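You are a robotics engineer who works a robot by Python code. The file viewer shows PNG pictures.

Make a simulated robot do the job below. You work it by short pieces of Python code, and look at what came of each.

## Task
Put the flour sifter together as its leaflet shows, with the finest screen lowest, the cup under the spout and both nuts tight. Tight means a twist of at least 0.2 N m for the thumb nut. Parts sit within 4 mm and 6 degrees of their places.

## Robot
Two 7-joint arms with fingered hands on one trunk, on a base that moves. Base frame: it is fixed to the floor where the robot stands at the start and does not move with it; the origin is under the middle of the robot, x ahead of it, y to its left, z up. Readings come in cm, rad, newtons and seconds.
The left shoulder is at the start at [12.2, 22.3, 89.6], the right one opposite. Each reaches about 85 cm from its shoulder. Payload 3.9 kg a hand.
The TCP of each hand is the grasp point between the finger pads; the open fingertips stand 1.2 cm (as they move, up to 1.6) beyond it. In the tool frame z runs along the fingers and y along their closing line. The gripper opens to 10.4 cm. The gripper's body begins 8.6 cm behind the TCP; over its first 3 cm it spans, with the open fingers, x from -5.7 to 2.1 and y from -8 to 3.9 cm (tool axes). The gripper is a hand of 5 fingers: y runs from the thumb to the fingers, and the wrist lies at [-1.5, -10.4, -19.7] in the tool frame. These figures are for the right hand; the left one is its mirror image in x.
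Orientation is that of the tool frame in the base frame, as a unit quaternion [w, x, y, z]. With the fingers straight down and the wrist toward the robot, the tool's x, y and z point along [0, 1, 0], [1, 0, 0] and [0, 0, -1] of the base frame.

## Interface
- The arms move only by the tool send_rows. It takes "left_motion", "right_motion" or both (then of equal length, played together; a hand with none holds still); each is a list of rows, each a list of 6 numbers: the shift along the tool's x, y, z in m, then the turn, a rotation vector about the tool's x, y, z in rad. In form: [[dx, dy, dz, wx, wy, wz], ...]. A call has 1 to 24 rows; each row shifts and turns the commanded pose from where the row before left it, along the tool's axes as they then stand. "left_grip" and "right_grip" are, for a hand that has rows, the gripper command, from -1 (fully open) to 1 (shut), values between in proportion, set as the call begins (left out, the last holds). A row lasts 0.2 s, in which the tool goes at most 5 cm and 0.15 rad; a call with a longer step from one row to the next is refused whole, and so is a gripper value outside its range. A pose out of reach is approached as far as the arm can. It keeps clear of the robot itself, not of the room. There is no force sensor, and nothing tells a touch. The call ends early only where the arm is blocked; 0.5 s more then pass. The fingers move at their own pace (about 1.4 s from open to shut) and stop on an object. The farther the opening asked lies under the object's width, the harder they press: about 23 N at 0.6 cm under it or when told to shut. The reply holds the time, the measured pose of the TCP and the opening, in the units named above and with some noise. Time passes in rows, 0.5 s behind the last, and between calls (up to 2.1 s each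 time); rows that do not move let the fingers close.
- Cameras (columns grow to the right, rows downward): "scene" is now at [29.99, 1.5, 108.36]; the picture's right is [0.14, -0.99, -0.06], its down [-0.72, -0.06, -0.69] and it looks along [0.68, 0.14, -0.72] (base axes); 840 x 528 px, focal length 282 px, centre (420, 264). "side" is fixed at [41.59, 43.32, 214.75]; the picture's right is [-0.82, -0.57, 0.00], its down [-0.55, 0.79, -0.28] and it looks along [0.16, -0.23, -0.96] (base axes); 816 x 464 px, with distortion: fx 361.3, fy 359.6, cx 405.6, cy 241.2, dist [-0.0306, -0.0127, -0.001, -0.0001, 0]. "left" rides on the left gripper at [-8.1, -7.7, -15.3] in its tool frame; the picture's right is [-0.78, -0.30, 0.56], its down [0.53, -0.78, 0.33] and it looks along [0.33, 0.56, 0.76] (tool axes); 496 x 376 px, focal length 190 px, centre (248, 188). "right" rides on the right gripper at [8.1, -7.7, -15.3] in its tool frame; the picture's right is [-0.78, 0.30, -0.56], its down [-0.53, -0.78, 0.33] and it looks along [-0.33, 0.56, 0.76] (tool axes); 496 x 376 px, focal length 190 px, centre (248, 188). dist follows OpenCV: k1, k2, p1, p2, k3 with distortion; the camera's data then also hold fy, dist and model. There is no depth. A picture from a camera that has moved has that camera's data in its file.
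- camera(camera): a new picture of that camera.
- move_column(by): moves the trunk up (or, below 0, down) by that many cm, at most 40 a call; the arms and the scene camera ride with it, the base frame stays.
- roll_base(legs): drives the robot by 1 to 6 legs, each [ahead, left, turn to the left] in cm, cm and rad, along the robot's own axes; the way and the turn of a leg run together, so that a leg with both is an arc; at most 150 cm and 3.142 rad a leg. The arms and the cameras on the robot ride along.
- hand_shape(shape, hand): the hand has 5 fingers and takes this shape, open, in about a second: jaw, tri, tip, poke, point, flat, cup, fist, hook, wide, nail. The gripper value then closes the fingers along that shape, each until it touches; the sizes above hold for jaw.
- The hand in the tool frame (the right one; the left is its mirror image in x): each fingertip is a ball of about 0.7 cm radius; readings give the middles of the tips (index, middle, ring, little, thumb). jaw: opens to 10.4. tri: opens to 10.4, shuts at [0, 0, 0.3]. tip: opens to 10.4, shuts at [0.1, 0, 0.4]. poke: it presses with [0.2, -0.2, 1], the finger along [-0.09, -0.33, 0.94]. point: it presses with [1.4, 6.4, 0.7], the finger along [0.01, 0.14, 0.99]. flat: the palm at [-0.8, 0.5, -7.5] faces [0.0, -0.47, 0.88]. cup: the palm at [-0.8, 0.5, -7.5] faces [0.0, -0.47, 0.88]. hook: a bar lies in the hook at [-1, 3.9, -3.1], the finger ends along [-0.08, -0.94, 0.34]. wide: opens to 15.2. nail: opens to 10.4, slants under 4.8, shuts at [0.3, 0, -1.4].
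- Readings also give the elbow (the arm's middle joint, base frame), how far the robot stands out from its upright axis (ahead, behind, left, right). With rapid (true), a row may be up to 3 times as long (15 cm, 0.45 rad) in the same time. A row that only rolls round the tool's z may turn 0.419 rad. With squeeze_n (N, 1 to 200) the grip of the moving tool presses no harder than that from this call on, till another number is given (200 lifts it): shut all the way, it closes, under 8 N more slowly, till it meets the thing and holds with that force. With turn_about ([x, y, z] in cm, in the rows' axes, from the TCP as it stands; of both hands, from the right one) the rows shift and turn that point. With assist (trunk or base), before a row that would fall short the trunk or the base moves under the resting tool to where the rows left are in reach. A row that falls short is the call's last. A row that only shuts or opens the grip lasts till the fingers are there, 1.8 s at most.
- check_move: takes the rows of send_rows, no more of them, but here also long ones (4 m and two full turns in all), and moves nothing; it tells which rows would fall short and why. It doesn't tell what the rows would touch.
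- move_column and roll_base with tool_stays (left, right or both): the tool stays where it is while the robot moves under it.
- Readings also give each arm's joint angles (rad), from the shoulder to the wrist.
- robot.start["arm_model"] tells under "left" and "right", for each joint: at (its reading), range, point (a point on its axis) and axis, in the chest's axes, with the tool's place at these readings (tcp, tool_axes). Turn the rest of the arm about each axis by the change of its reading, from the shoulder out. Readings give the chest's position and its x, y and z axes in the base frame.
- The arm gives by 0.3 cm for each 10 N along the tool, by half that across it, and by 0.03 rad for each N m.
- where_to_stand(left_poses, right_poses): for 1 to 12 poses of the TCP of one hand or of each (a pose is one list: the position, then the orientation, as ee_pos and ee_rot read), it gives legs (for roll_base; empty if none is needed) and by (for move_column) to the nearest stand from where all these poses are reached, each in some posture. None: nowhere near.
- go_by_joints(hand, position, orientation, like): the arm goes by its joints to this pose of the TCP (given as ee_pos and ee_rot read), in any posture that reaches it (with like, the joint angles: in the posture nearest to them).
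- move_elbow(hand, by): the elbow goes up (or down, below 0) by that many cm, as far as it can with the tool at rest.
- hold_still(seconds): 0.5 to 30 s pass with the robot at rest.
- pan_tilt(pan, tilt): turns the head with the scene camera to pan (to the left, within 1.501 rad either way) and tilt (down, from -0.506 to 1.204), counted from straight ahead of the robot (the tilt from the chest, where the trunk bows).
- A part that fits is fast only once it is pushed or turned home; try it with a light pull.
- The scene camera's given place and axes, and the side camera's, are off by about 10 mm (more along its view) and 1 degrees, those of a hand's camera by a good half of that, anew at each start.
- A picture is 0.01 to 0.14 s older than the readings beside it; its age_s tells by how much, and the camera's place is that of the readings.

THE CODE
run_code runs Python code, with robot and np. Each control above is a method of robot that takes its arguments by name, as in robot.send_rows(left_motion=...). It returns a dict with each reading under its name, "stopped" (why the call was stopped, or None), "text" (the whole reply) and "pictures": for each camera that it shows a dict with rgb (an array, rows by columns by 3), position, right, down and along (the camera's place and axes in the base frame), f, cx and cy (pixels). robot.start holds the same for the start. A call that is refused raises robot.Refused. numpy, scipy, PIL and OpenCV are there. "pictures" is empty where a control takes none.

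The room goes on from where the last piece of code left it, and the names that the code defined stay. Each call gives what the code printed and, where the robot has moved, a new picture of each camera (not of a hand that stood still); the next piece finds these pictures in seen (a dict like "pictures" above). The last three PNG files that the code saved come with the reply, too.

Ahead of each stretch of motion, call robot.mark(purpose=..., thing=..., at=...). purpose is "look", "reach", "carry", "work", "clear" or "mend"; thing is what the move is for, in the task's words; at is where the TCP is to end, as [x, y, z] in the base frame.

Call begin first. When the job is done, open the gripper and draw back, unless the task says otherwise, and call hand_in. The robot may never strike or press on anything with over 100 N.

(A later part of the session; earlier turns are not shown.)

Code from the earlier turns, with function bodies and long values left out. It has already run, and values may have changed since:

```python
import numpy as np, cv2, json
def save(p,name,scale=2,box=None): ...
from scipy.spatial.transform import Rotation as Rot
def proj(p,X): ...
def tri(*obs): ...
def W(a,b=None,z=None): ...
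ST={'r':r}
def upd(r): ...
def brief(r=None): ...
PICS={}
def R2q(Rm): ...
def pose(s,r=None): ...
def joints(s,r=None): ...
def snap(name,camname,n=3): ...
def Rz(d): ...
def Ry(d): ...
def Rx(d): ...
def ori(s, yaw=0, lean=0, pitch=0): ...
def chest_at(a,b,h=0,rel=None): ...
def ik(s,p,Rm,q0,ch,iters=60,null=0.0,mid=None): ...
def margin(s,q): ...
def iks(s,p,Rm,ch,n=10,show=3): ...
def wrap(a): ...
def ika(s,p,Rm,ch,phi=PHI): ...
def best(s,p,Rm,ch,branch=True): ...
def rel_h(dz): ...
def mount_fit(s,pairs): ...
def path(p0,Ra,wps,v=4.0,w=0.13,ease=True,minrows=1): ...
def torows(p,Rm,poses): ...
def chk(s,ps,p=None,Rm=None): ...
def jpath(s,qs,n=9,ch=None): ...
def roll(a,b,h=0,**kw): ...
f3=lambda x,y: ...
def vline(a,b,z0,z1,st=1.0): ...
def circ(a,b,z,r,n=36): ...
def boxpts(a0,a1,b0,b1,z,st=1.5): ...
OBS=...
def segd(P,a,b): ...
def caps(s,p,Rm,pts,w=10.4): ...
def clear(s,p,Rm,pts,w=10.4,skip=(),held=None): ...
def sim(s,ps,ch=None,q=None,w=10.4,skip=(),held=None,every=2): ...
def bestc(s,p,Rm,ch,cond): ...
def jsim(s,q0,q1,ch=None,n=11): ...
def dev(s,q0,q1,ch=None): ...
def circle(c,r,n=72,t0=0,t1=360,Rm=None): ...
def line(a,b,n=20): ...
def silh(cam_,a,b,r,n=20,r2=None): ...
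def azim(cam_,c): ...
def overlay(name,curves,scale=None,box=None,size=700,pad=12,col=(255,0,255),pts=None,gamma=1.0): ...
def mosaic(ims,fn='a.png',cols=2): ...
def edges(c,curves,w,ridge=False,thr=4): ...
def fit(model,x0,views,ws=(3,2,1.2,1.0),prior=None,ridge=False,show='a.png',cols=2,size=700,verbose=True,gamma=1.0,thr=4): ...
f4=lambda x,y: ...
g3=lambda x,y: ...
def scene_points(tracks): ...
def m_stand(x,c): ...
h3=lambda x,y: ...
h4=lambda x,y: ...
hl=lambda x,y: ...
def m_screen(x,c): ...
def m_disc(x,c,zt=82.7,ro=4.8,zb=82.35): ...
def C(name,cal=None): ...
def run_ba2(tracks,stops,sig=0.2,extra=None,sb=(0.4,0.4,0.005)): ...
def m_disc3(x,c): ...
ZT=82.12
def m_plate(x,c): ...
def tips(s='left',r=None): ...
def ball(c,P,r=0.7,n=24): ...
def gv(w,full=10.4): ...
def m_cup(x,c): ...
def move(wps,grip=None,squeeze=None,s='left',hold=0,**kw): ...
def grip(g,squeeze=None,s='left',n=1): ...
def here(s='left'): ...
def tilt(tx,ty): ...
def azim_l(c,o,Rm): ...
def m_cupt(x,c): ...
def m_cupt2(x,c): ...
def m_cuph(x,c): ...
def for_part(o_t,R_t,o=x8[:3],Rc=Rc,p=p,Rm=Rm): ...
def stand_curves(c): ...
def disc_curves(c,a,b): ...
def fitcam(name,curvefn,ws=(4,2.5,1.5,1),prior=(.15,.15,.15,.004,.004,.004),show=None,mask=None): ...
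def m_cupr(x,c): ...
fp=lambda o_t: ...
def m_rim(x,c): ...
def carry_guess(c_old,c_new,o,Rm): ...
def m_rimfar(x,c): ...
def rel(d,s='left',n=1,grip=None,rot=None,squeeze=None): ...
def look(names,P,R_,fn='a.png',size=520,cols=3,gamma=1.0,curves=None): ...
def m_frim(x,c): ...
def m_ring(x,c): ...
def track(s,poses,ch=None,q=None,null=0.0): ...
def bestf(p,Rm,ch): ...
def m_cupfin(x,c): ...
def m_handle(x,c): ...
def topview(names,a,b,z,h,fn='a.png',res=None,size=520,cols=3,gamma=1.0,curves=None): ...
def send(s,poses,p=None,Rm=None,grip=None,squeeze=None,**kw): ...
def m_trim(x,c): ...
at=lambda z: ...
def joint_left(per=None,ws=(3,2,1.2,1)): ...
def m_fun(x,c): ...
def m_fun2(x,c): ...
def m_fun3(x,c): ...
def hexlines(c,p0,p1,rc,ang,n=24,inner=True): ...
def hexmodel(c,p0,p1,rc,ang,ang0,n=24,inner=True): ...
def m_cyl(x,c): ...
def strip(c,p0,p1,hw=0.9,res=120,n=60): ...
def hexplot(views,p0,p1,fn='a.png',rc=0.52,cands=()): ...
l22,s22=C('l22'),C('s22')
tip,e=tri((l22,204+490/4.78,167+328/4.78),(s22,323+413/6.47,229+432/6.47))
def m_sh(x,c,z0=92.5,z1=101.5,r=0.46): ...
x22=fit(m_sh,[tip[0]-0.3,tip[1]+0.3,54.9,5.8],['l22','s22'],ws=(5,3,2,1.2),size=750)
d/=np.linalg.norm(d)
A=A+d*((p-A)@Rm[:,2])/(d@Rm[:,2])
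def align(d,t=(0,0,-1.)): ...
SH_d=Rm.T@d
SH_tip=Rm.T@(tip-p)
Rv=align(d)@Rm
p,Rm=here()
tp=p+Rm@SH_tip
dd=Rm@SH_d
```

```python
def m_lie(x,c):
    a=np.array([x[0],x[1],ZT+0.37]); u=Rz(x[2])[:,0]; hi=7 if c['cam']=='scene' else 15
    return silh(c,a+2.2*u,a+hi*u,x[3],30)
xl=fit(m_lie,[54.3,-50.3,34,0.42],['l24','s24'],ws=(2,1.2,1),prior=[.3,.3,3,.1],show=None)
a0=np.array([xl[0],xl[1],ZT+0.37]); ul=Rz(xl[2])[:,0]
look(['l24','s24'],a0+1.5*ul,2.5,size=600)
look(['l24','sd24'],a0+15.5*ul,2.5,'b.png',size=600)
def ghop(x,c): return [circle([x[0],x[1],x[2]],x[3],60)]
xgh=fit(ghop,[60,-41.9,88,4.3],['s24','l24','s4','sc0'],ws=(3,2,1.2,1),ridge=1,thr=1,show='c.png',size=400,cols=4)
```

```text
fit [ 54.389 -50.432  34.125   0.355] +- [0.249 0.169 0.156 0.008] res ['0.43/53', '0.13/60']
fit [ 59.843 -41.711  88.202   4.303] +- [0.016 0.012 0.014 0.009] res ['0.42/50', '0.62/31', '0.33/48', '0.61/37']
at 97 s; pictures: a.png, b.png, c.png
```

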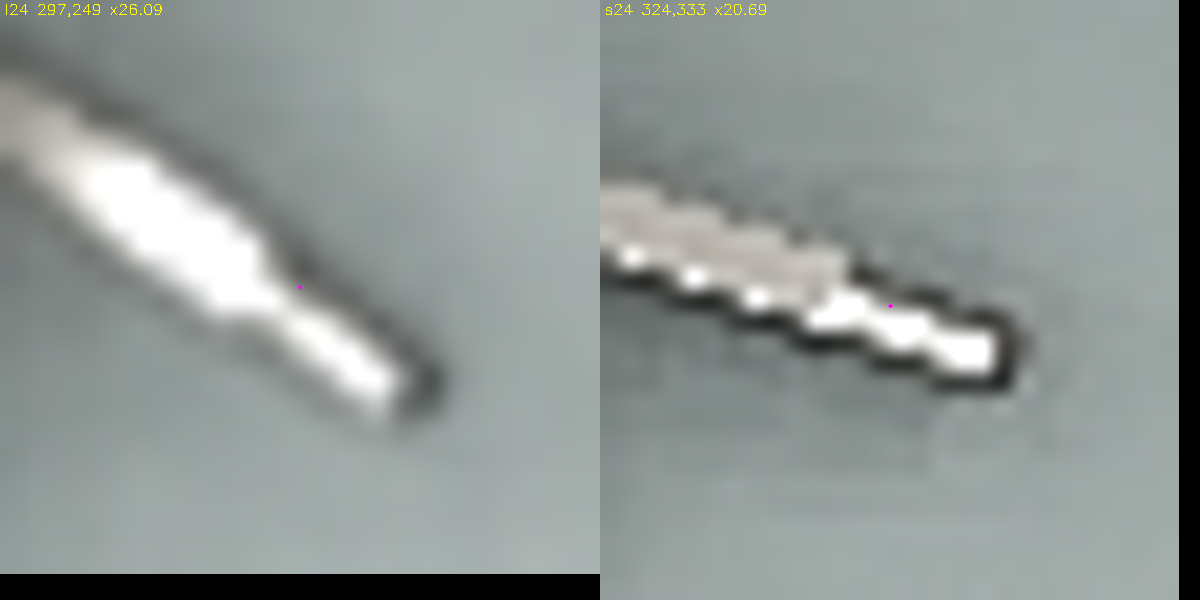

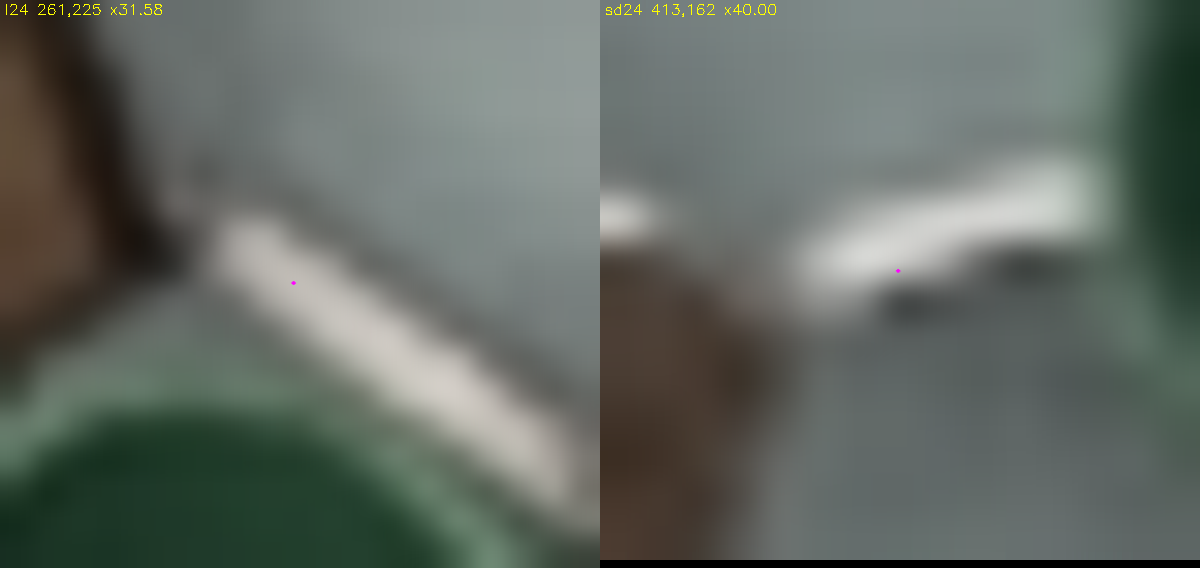

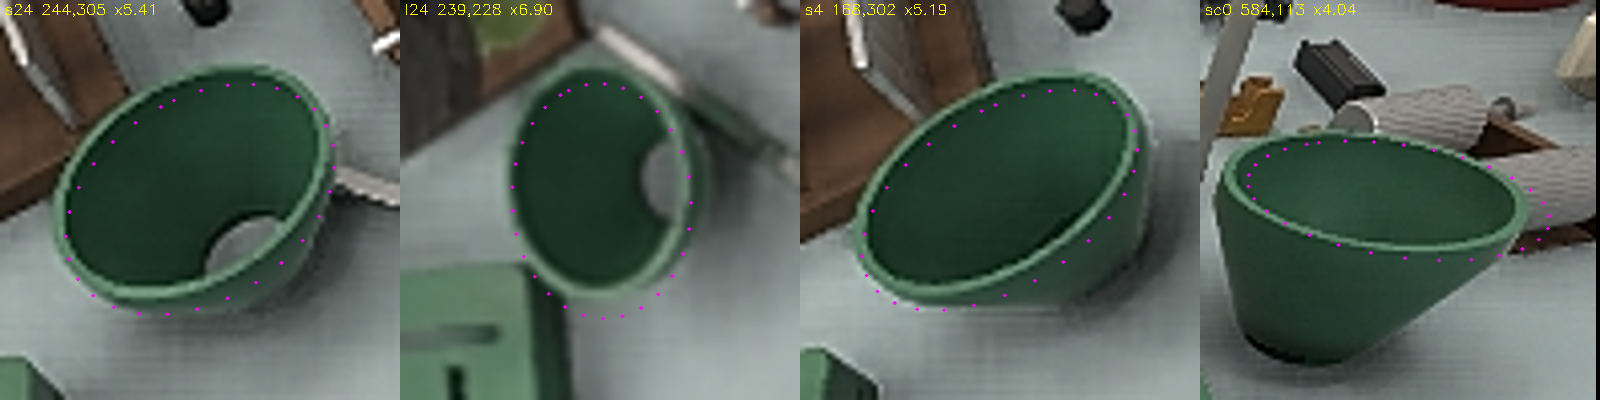

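```python
xgh=fit(ghop,[60.45,-41.35,88.3,4.25],['s24','l24','s4','sc0'],ws=(2,1.2,1),ridge=1,thr=1,show=None)
OBS['ghopper']=(np.vstack([circ(xgh[0],xgh[1],xgh[2],xgh[3],60),circ(xgh[0],xgh[1],85.5,3.2,40)]),0.2); del OBS['shaft']
robot.mark(purpose="mend",thing="fallen shaft",at=W(a0+3.2*ul).tolist())
r=upd(robot.hand_shape(shape='nail',hand='left')); print(r['left_width'],r['left_fingertips'])
snap('l25','left',3); snap('s25','scene',3)
p,Rm=pose('left'); look(['l25','s25'],p+[0,0,3],8,size=750,gamma=0.7)
for st in [(14.5,-38,-0.65),(8,-36,-0.5),(4,-40,-0.45)]:
    for lean in (-15,-25): print(st,lean,*bestf(a0+3.2*ul,ori('left',xl[2]-90,lean),chest_at(*st)))
```

```text
fit [ 60.826 -41.69   88.114   4.298] +- [0.011 0.008 0.008 0.006] res ['0.13/58', '0.27/59', '0.09/59', '0.14/60']
9.64 [[-0.13, 5.62, 0.31], [0.84, -0.42, -4.69], [2.52, -0.78, -5.23], [3.6, -1.07, -5.65], [0.03, -5.25, 0.25]]
(14.5, -38, -0.65) -15 0.2 [ 1.78  0.73 -2.28  2.27 -2.66  1.18 -1.61] [ 63. -21. 118.]
(14.5, -38, -0.65) -25 0.21 [ 1.76  0.6  -2.29  2.26 -2.65  1.38 -1.6 ] [ 62. -25. 118.]
(8, -36, -0.5) -15 0.36 [ 1.73  0.59 -2.16  1.94 -2.5   0.95 -1.89] [ 54. -16. 117.]
(8, -36, -0.5) -25 0.3 [ 1.73  0.49 -2.19  1.95 -2.56  1.13 -1.86] [ 53. -20. 117.]
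(4, -40, -0.45) -15 0.4 [ 1.7   0.68 -2.11  1.87 -2.46  0.84 -2.08] [ 48. -15. 116.]
(4, -40, -0.45) -25 0.29 [ 1.78  0.56 -2.25  1.9  -2.58  0.98 -1.93] [ 48. -19. 118.]
at 99 s; pictures: scene, left, side, a.png
```

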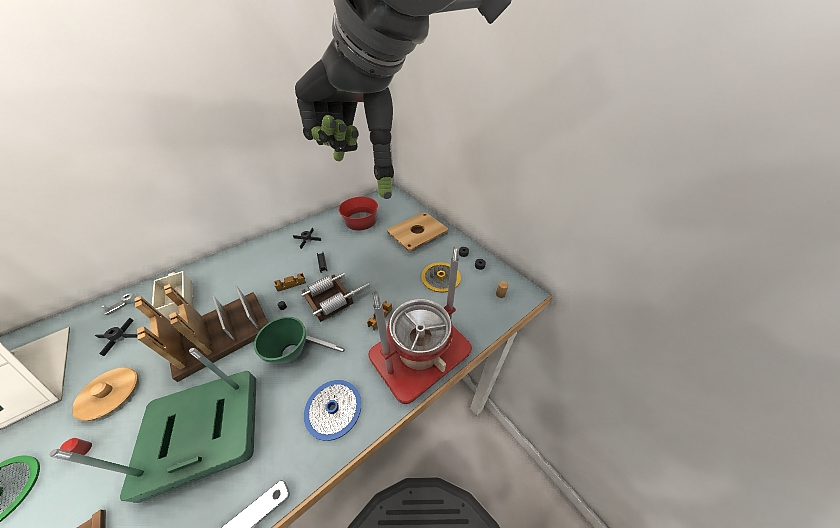

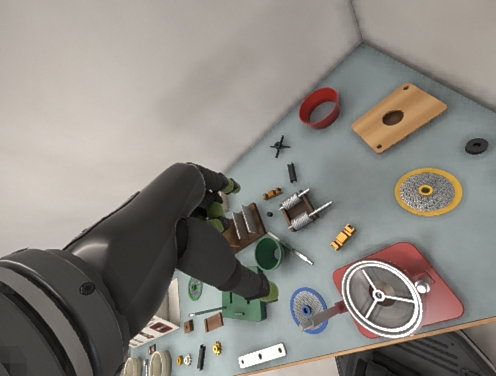

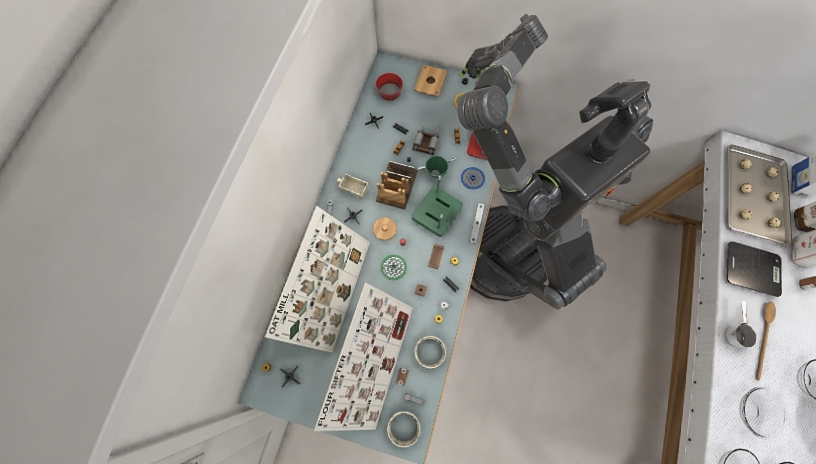

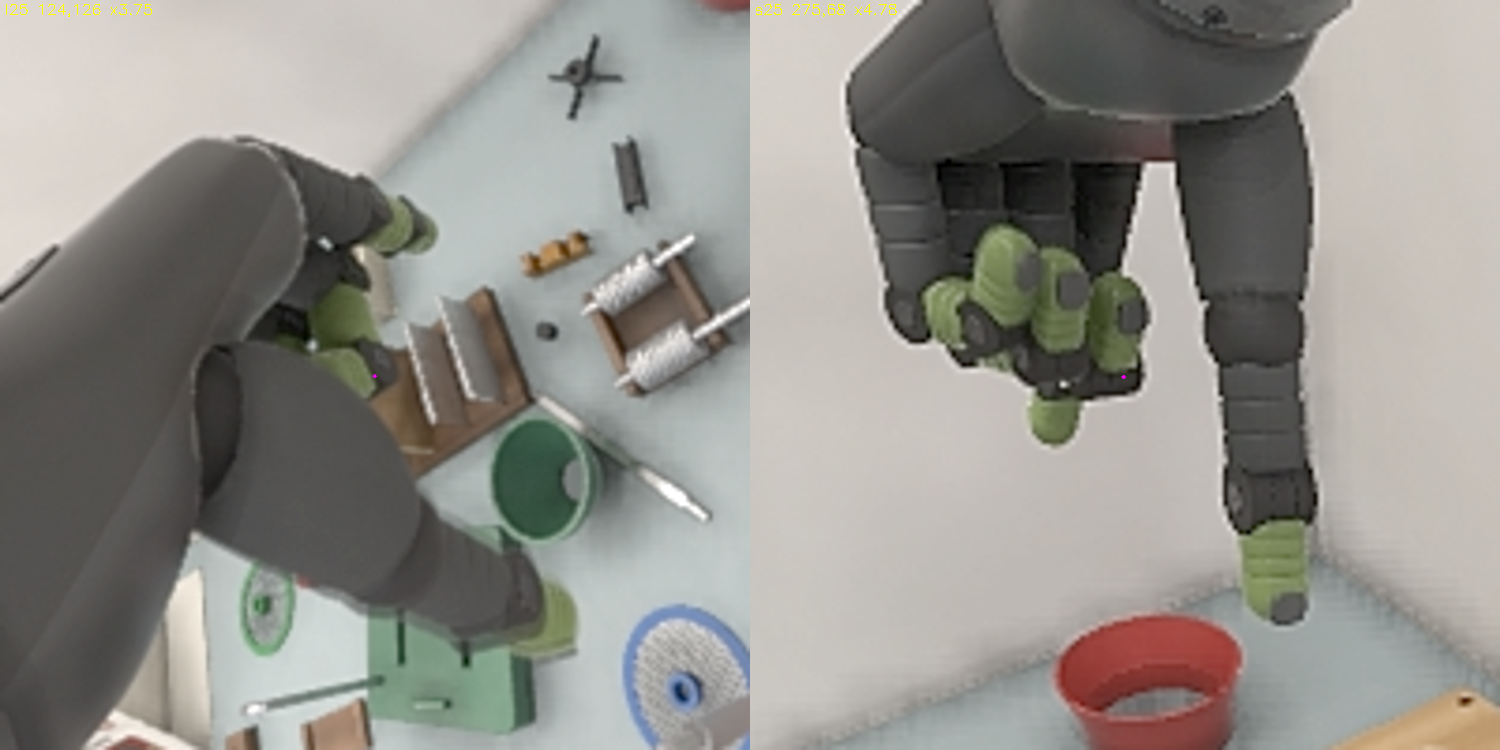

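```python
_caps=caps
def caps(s,p,Rm,pts,w=10.4):
    c=_caps(s,p,Rm,pts,w)
    if SHAPE[0] in('nail','tip'):
        L=lambda *v:p+Rm@np.array(v,float); z=-1.0 if SHAPE[0]=='nail' else 0.3
        c['index']=(L(0,w/2+.5,z),L(-0.6,max(w/2,3),-4.2),0.8); c['thumb']=(L(0,-w/2-.5,z),L(-0.3,-3.6,-8),0.9)
        c['ring']=(L(1,0,-4),L(3.7,-0.6,-5.3),0.9); c['little']=(L(1,2.6,-3.4),L(4.6,2.2,-4.5),0.9)
    return c
SHAPE=['nail']
Rg=ori('left',xl[2]-90,-20); PIN=a0+3.3*ul; Pg=PIN-Rg@[0.2,0,-0.7]
p,Rm=pose('left'); ps=path(p,Rm,[((58,-51,104),ori('left',-35,-10)),(Pg-3.5*Rg[:,2]+[0,0,3],Rg),(Pg-3*Rg[:,2],Rg)])
sim('left',ps+[(Pg,Rg)],w=2); t=chk('left',ps+[(Pg,Rg)]); print(t)
if 'every row' in t:
    send('left',ps,grip=gv(2.0)); here(); print(ST['r']['left_fingertips'])
    snap('l26','left',3); snap('s26','scene',3)
    look(['l26','s26'],PIN+[0,0,1.5],4.5,size=750,gamma=0.8)
```

```text
0 [ 55. -58. 116.] [ 2.45  0.29 -1.91  1.71 -1.41  1.73 -1.38]  el [ 52. -30. 138.] 12.9 thumb-rodL
2 [ 57. -54. 111.] [ 2.41  0.52 -1.96  2.   -1.58  1.56 -1.51]  el [ 56. -24. 136.] 10.9 thumb-rodL
4 [ 58. -51. 105.] [ 2.33  0.69 -2.03  2.2  -1.79  1.4  -1.64]  el [ 58. -19. 132.] 9.1 cam-rodL
6 [ 57. -50.  98.] [ 2.21  0.71 -2.14  2.32 -2.06  1.31 -1.64]  el [ 60. -20. 129.] 1.6 cam-rodL
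8 [ 56. -49.  90.] [ 2.04  0.66 -2.28  2.37 -2.39  1.28 -1.59]  el [ 61. -23. 125.] 2.1 cam-rodL
10 [ 56. -49.  85.] [ 1.89  0.62 -2.35  2.31 -2.59  1.27 -1.54]  el [ 62. -25. 121.] 2.7 ring-ghopper
11 [ 57. -49.  82.] [ 1.82  0.63 -2.39  2.27 -2.68  1.24 -1.52]  el [ 62. -25. 119.] 0.6 ring-ghopper
every row is in reach
t 104.2 TCP [ 56.442 -49.128  84.6  ] w 1.89 q [ 1.8   0.68 -2.26  2.32 -2.61  1.33 -1.62] el [ 63. -23. 119.]
[[-0.29, 1.73, -1.35], [0.81, -0.5, -4.68], [2.55, -0.73, -5.5], [3.73, -0.8, -6.18], [-0.15, -1.9, -1.52]]
at 104 s; pictures: scene, left, side, a.png
```

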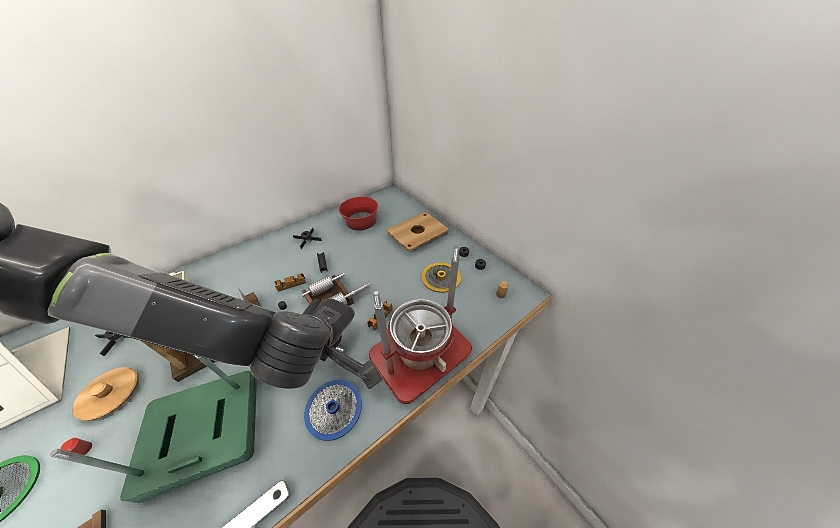

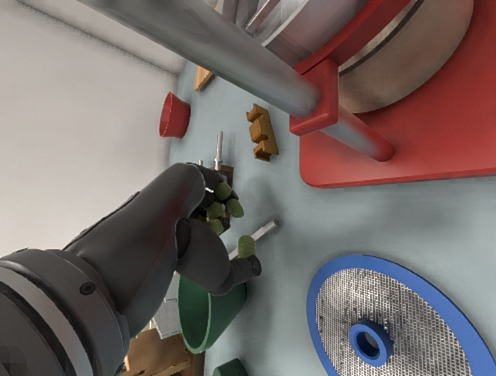

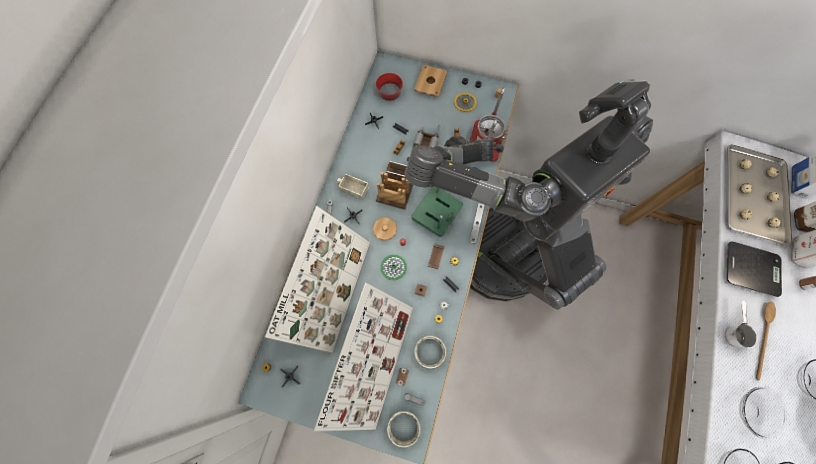

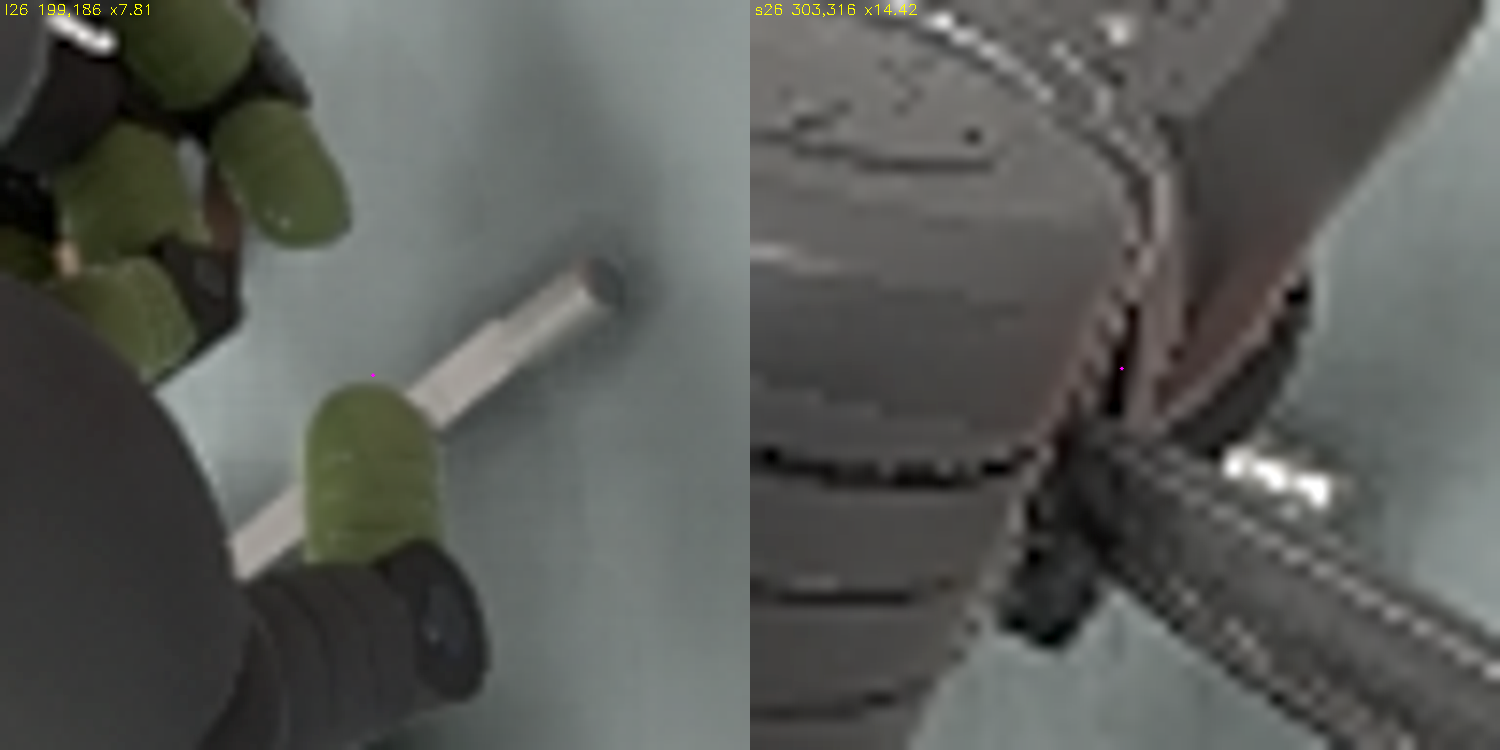

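```python
import inspect
brief()
```

```text
t 104.2 robot a,b [ 14.43  -38.436] h -0.334 trunk [-27.0, 12.2] out [44.9, 38.5, 49.3, 40.5] head [-0.002, 0.749]
  left T [ 56.442 -49.128  84.6  ] w 1.89 nail q [1.805, 0.679, -2.257, 2.323, -2.611, 1.33, -1.616] elbowT [ 62.944 -23.205 119.02 ]
  right T [ -6.536 -59.528  34.56 ] w 10.37 jaw q [-0.236, 0.374, -0.635, 0.752, 0.433, -0.48, 0.569] elbowT [ -9.63  -61.861  85.15 ]
at 104 s; pictures: none, as the robot has not moved
```

```python
save(PICS['l26'],'a.png',2.5); 
c=C('s26'); look(['s26'],[58,-48,83],14,'b.png',size=900)
print(a0,ul,Rg,Pg,PIN)
print(ST['r']['left_fingertips'])
```

```text
[ 54.389 -50.432  82.49 ] [0.828 0.561 0.   ] [[ 0.778  0.561  0.283]
 [ 0.527 -0.828  0.192]
 [ 0.342  0.    -0.94 ]] [ 57.164 -48.551  81.764] [ 57.121 -48.58   82.49 ]
[[-0.29, 1.73, -1.35], [0.81, -0.5, -4.68], [2.55, -0.73, -5.5], [3.73, -0.8, -6.18], [-0.15, -1.9, -1.52]]
at 104 s; pictures: a.png, b.png
```

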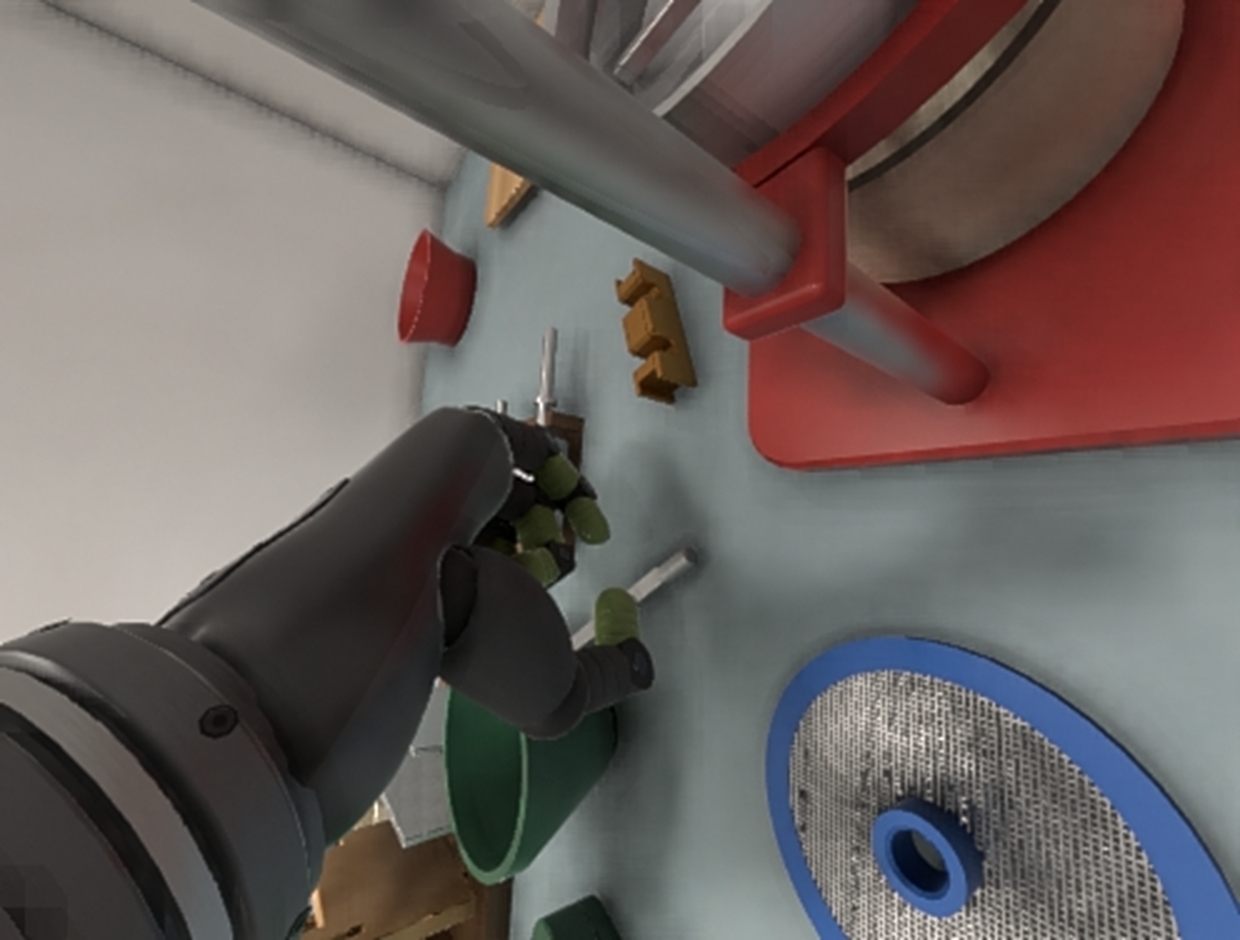

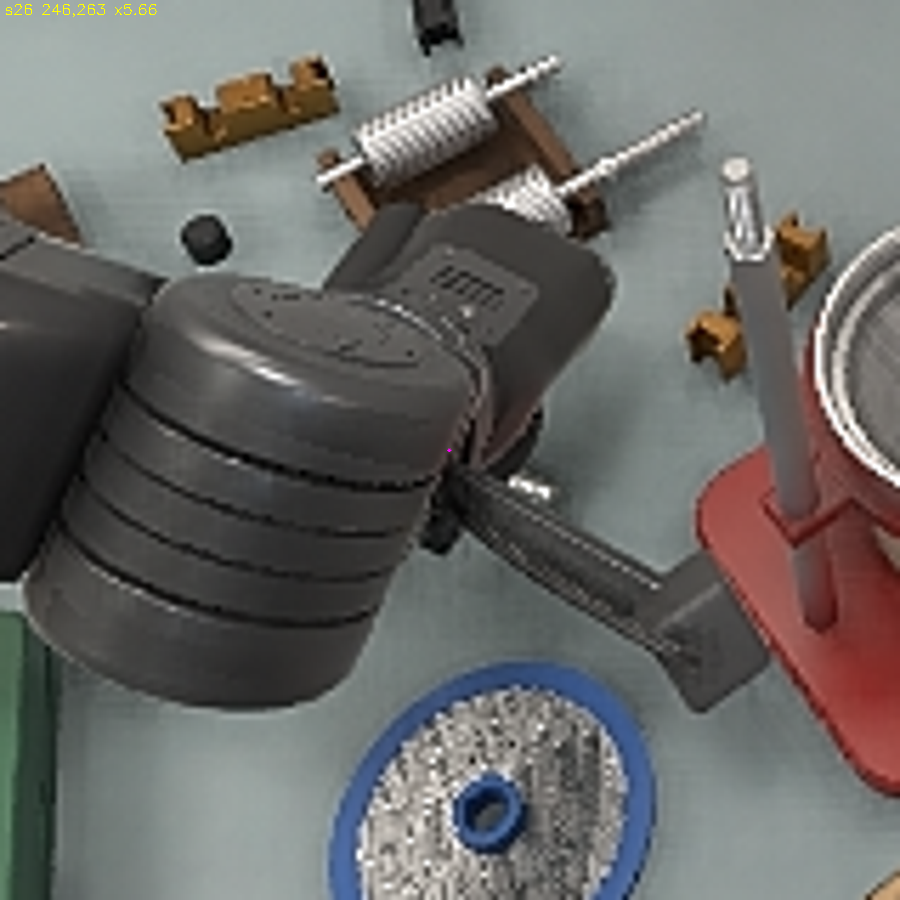

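```python
print(list(PICS.keys()))
snap('d26','side',4)
save(PICS['s26'],'a.png',1.7)
topview(['d26'],68,-17,ZT,0.1+80,'b.png',size=1400)
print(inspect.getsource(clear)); print(OBS)
```

```text
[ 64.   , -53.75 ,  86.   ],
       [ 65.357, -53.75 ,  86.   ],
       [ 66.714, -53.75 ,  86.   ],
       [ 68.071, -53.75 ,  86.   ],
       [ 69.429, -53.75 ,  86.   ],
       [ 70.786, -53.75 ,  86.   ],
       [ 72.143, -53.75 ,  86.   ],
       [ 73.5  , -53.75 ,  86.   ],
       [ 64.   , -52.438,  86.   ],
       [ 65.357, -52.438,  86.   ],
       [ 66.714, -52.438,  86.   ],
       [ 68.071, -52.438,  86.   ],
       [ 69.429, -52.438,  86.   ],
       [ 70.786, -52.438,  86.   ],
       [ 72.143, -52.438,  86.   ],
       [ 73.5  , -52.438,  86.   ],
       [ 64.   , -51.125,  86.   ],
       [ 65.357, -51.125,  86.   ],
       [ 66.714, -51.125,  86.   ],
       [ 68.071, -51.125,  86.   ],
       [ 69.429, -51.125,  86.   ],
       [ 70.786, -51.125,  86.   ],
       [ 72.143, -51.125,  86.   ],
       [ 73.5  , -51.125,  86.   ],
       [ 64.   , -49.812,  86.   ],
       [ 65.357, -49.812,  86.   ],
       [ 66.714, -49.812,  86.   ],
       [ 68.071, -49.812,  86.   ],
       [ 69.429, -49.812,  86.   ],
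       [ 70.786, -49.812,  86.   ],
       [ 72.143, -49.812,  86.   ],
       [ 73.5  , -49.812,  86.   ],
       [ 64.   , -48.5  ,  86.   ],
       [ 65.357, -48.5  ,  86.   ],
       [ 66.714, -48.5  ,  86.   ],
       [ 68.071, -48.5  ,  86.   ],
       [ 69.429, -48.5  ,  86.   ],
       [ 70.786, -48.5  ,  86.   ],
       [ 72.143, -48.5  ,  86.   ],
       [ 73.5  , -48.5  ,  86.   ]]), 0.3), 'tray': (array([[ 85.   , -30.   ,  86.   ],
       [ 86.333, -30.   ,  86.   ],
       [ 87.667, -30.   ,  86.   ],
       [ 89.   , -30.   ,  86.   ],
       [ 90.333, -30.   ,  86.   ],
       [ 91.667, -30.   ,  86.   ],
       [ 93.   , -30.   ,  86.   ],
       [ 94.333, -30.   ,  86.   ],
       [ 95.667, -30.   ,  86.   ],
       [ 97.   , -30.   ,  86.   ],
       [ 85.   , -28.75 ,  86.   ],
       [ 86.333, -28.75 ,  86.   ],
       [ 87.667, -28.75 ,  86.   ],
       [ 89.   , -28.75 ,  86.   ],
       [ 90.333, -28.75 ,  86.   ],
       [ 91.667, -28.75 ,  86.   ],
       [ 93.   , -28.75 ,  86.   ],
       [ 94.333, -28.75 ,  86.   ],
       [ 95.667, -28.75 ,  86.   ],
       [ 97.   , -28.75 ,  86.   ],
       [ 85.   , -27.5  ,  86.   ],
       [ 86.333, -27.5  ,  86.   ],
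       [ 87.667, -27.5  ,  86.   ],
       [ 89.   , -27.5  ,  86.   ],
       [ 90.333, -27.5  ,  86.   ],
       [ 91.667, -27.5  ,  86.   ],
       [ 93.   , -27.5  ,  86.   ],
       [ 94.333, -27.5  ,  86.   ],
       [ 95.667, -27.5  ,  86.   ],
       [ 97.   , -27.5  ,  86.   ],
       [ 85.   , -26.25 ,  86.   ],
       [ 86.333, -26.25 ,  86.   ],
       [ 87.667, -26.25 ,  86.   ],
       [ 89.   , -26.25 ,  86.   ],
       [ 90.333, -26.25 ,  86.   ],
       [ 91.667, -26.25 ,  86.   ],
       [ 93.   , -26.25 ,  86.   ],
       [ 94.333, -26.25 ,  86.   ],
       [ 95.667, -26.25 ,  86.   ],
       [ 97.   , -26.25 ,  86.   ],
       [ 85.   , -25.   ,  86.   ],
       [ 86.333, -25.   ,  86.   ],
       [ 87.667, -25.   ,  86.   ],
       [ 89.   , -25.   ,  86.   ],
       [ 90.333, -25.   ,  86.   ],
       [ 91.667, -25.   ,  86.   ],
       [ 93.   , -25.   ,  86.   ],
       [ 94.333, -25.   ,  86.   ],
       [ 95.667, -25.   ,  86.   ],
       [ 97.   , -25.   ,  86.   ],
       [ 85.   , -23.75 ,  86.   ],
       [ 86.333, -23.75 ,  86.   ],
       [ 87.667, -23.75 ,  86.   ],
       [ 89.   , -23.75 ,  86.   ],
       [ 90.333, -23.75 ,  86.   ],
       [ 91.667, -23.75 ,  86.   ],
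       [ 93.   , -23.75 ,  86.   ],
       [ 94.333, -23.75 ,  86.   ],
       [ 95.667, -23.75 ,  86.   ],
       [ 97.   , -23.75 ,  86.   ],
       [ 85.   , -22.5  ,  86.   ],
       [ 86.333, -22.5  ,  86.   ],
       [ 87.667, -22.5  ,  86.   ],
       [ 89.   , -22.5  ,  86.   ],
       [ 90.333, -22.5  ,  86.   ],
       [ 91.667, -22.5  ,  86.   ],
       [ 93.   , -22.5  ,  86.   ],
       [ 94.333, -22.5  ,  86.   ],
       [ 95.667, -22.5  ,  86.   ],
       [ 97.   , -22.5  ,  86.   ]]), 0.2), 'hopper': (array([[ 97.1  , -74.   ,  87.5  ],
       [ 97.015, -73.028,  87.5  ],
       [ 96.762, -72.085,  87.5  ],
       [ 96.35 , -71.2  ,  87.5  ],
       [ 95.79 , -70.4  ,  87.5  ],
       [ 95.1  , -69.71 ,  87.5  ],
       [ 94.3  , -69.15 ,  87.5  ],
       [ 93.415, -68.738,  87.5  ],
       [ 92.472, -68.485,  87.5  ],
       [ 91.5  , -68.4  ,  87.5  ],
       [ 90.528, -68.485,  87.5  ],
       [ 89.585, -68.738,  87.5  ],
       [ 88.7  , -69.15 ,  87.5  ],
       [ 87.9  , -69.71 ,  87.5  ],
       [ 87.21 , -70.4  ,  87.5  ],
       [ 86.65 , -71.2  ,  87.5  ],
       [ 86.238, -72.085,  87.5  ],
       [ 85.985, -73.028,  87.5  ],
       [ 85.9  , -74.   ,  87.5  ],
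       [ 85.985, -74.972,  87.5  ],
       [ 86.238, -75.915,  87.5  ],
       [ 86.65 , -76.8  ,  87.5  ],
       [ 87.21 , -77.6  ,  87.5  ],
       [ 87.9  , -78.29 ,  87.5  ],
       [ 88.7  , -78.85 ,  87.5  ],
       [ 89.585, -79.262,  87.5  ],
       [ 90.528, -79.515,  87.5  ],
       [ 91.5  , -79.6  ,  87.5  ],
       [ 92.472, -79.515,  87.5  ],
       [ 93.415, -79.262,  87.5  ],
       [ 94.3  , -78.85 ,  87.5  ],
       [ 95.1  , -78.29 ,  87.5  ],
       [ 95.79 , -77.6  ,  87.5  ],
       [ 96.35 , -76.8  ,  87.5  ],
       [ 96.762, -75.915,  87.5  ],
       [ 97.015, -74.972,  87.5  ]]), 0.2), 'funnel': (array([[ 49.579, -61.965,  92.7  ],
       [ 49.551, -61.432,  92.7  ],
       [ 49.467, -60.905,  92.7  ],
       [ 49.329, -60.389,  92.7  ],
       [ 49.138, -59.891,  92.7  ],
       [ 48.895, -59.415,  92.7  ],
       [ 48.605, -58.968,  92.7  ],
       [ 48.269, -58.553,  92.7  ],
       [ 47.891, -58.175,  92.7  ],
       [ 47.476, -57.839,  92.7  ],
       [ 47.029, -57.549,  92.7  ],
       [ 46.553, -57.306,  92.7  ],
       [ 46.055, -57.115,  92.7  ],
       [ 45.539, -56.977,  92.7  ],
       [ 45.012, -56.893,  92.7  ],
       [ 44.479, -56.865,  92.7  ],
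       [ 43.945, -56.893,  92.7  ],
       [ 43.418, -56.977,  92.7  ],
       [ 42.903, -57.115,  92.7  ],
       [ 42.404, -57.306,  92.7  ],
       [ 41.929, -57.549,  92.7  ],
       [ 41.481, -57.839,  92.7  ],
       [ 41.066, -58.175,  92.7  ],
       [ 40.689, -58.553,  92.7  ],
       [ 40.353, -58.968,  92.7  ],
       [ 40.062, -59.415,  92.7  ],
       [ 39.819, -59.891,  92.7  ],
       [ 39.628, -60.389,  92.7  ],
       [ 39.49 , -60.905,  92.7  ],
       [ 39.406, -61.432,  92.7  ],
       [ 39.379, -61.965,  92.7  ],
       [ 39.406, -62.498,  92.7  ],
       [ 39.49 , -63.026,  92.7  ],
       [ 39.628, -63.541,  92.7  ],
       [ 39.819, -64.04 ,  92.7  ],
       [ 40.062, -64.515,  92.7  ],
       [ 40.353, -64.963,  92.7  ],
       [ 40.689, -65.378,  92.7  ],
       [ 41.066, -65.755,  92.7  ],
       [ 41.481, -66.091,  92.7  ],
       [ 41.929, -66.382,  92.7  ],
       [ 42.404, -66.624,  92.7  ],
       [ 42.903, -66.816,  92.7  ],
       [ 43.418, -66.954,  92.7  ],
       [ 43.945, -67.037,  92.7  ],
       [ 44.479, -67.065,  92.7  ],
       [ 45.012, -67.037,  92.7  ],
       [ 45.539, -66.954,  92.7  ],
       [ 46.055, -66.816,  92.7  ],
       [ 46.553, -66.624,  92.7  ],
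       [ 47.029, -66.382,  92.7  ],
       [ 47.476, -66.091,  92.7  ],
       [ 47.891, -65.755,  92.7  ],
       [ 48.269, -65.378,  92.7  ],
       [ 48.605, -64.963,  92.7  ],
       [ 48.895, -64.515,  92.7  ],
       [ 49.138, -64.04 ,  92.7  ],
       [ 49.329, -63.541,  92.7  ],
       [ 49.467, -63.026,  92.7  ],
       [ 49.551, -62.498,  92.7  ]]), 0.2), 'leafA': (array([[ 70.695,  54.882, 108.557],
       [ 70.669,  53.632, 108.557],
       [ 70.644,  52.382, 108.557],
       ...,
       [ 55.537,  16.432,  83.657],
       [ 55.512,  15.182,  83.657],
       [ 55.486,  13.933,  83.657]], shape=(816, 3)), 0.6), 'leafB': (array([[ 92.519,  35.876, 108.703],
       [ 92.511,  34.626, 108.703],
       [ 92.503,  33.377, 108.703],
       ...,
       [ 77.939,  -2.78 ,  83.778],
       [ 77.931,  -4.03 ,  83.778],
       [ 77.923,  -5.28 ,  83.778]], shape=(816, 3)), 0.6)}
at 104 s; pictures: a.png, b.png
```

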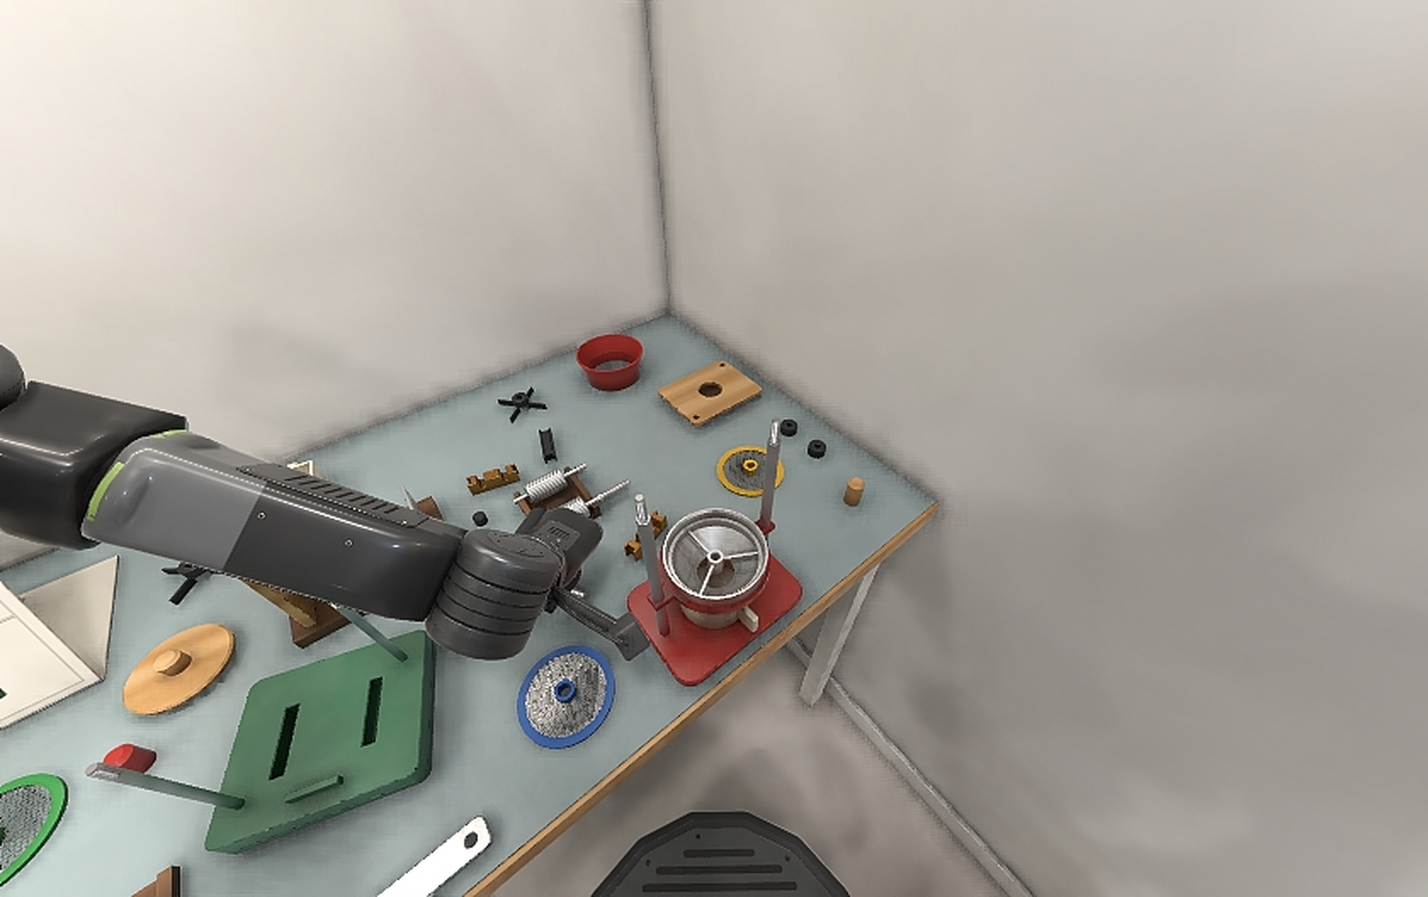

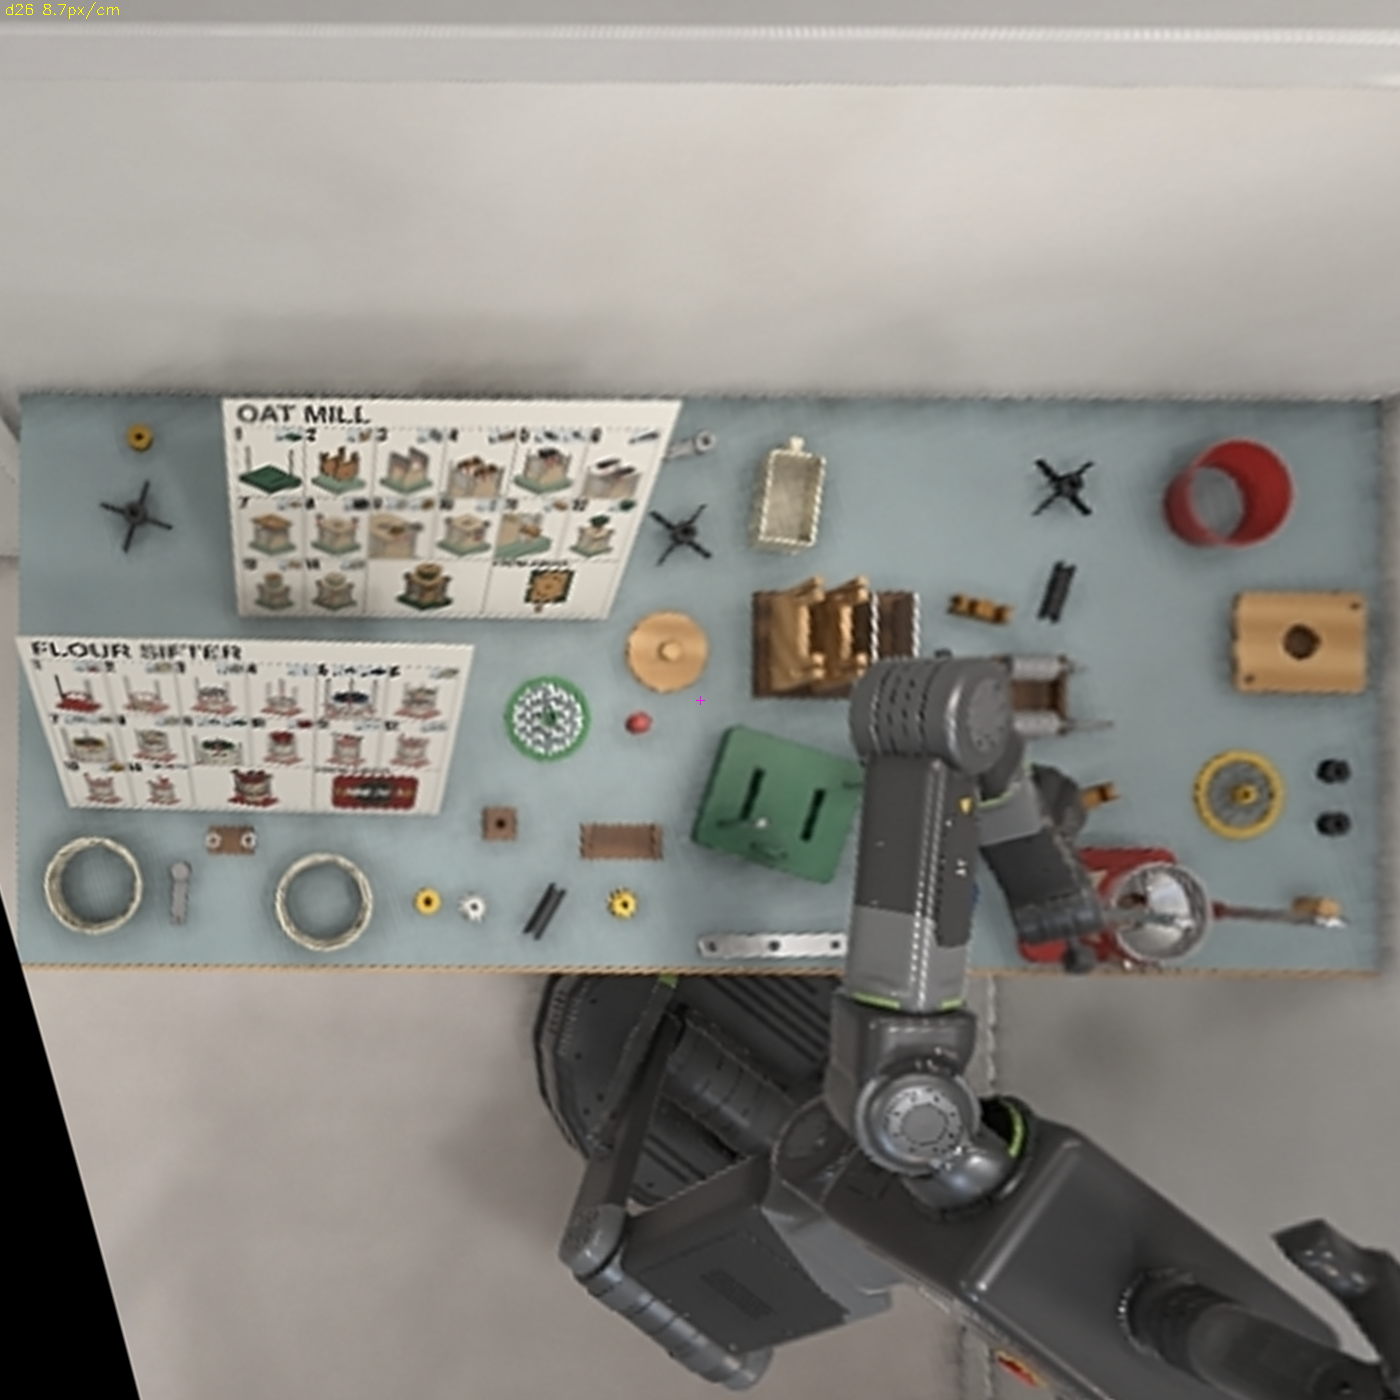

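```python
look(['s24','s25','l24','l25'],[61,-46,83],13,'a.png',size=640,cols=2)
print(PICS['L2b']['rgb'].shape)
save(PICS['L2b'],'b.png',2)
```

```text
(528, 840, 3)
at 104 s; pictures: a.png, b.png
```

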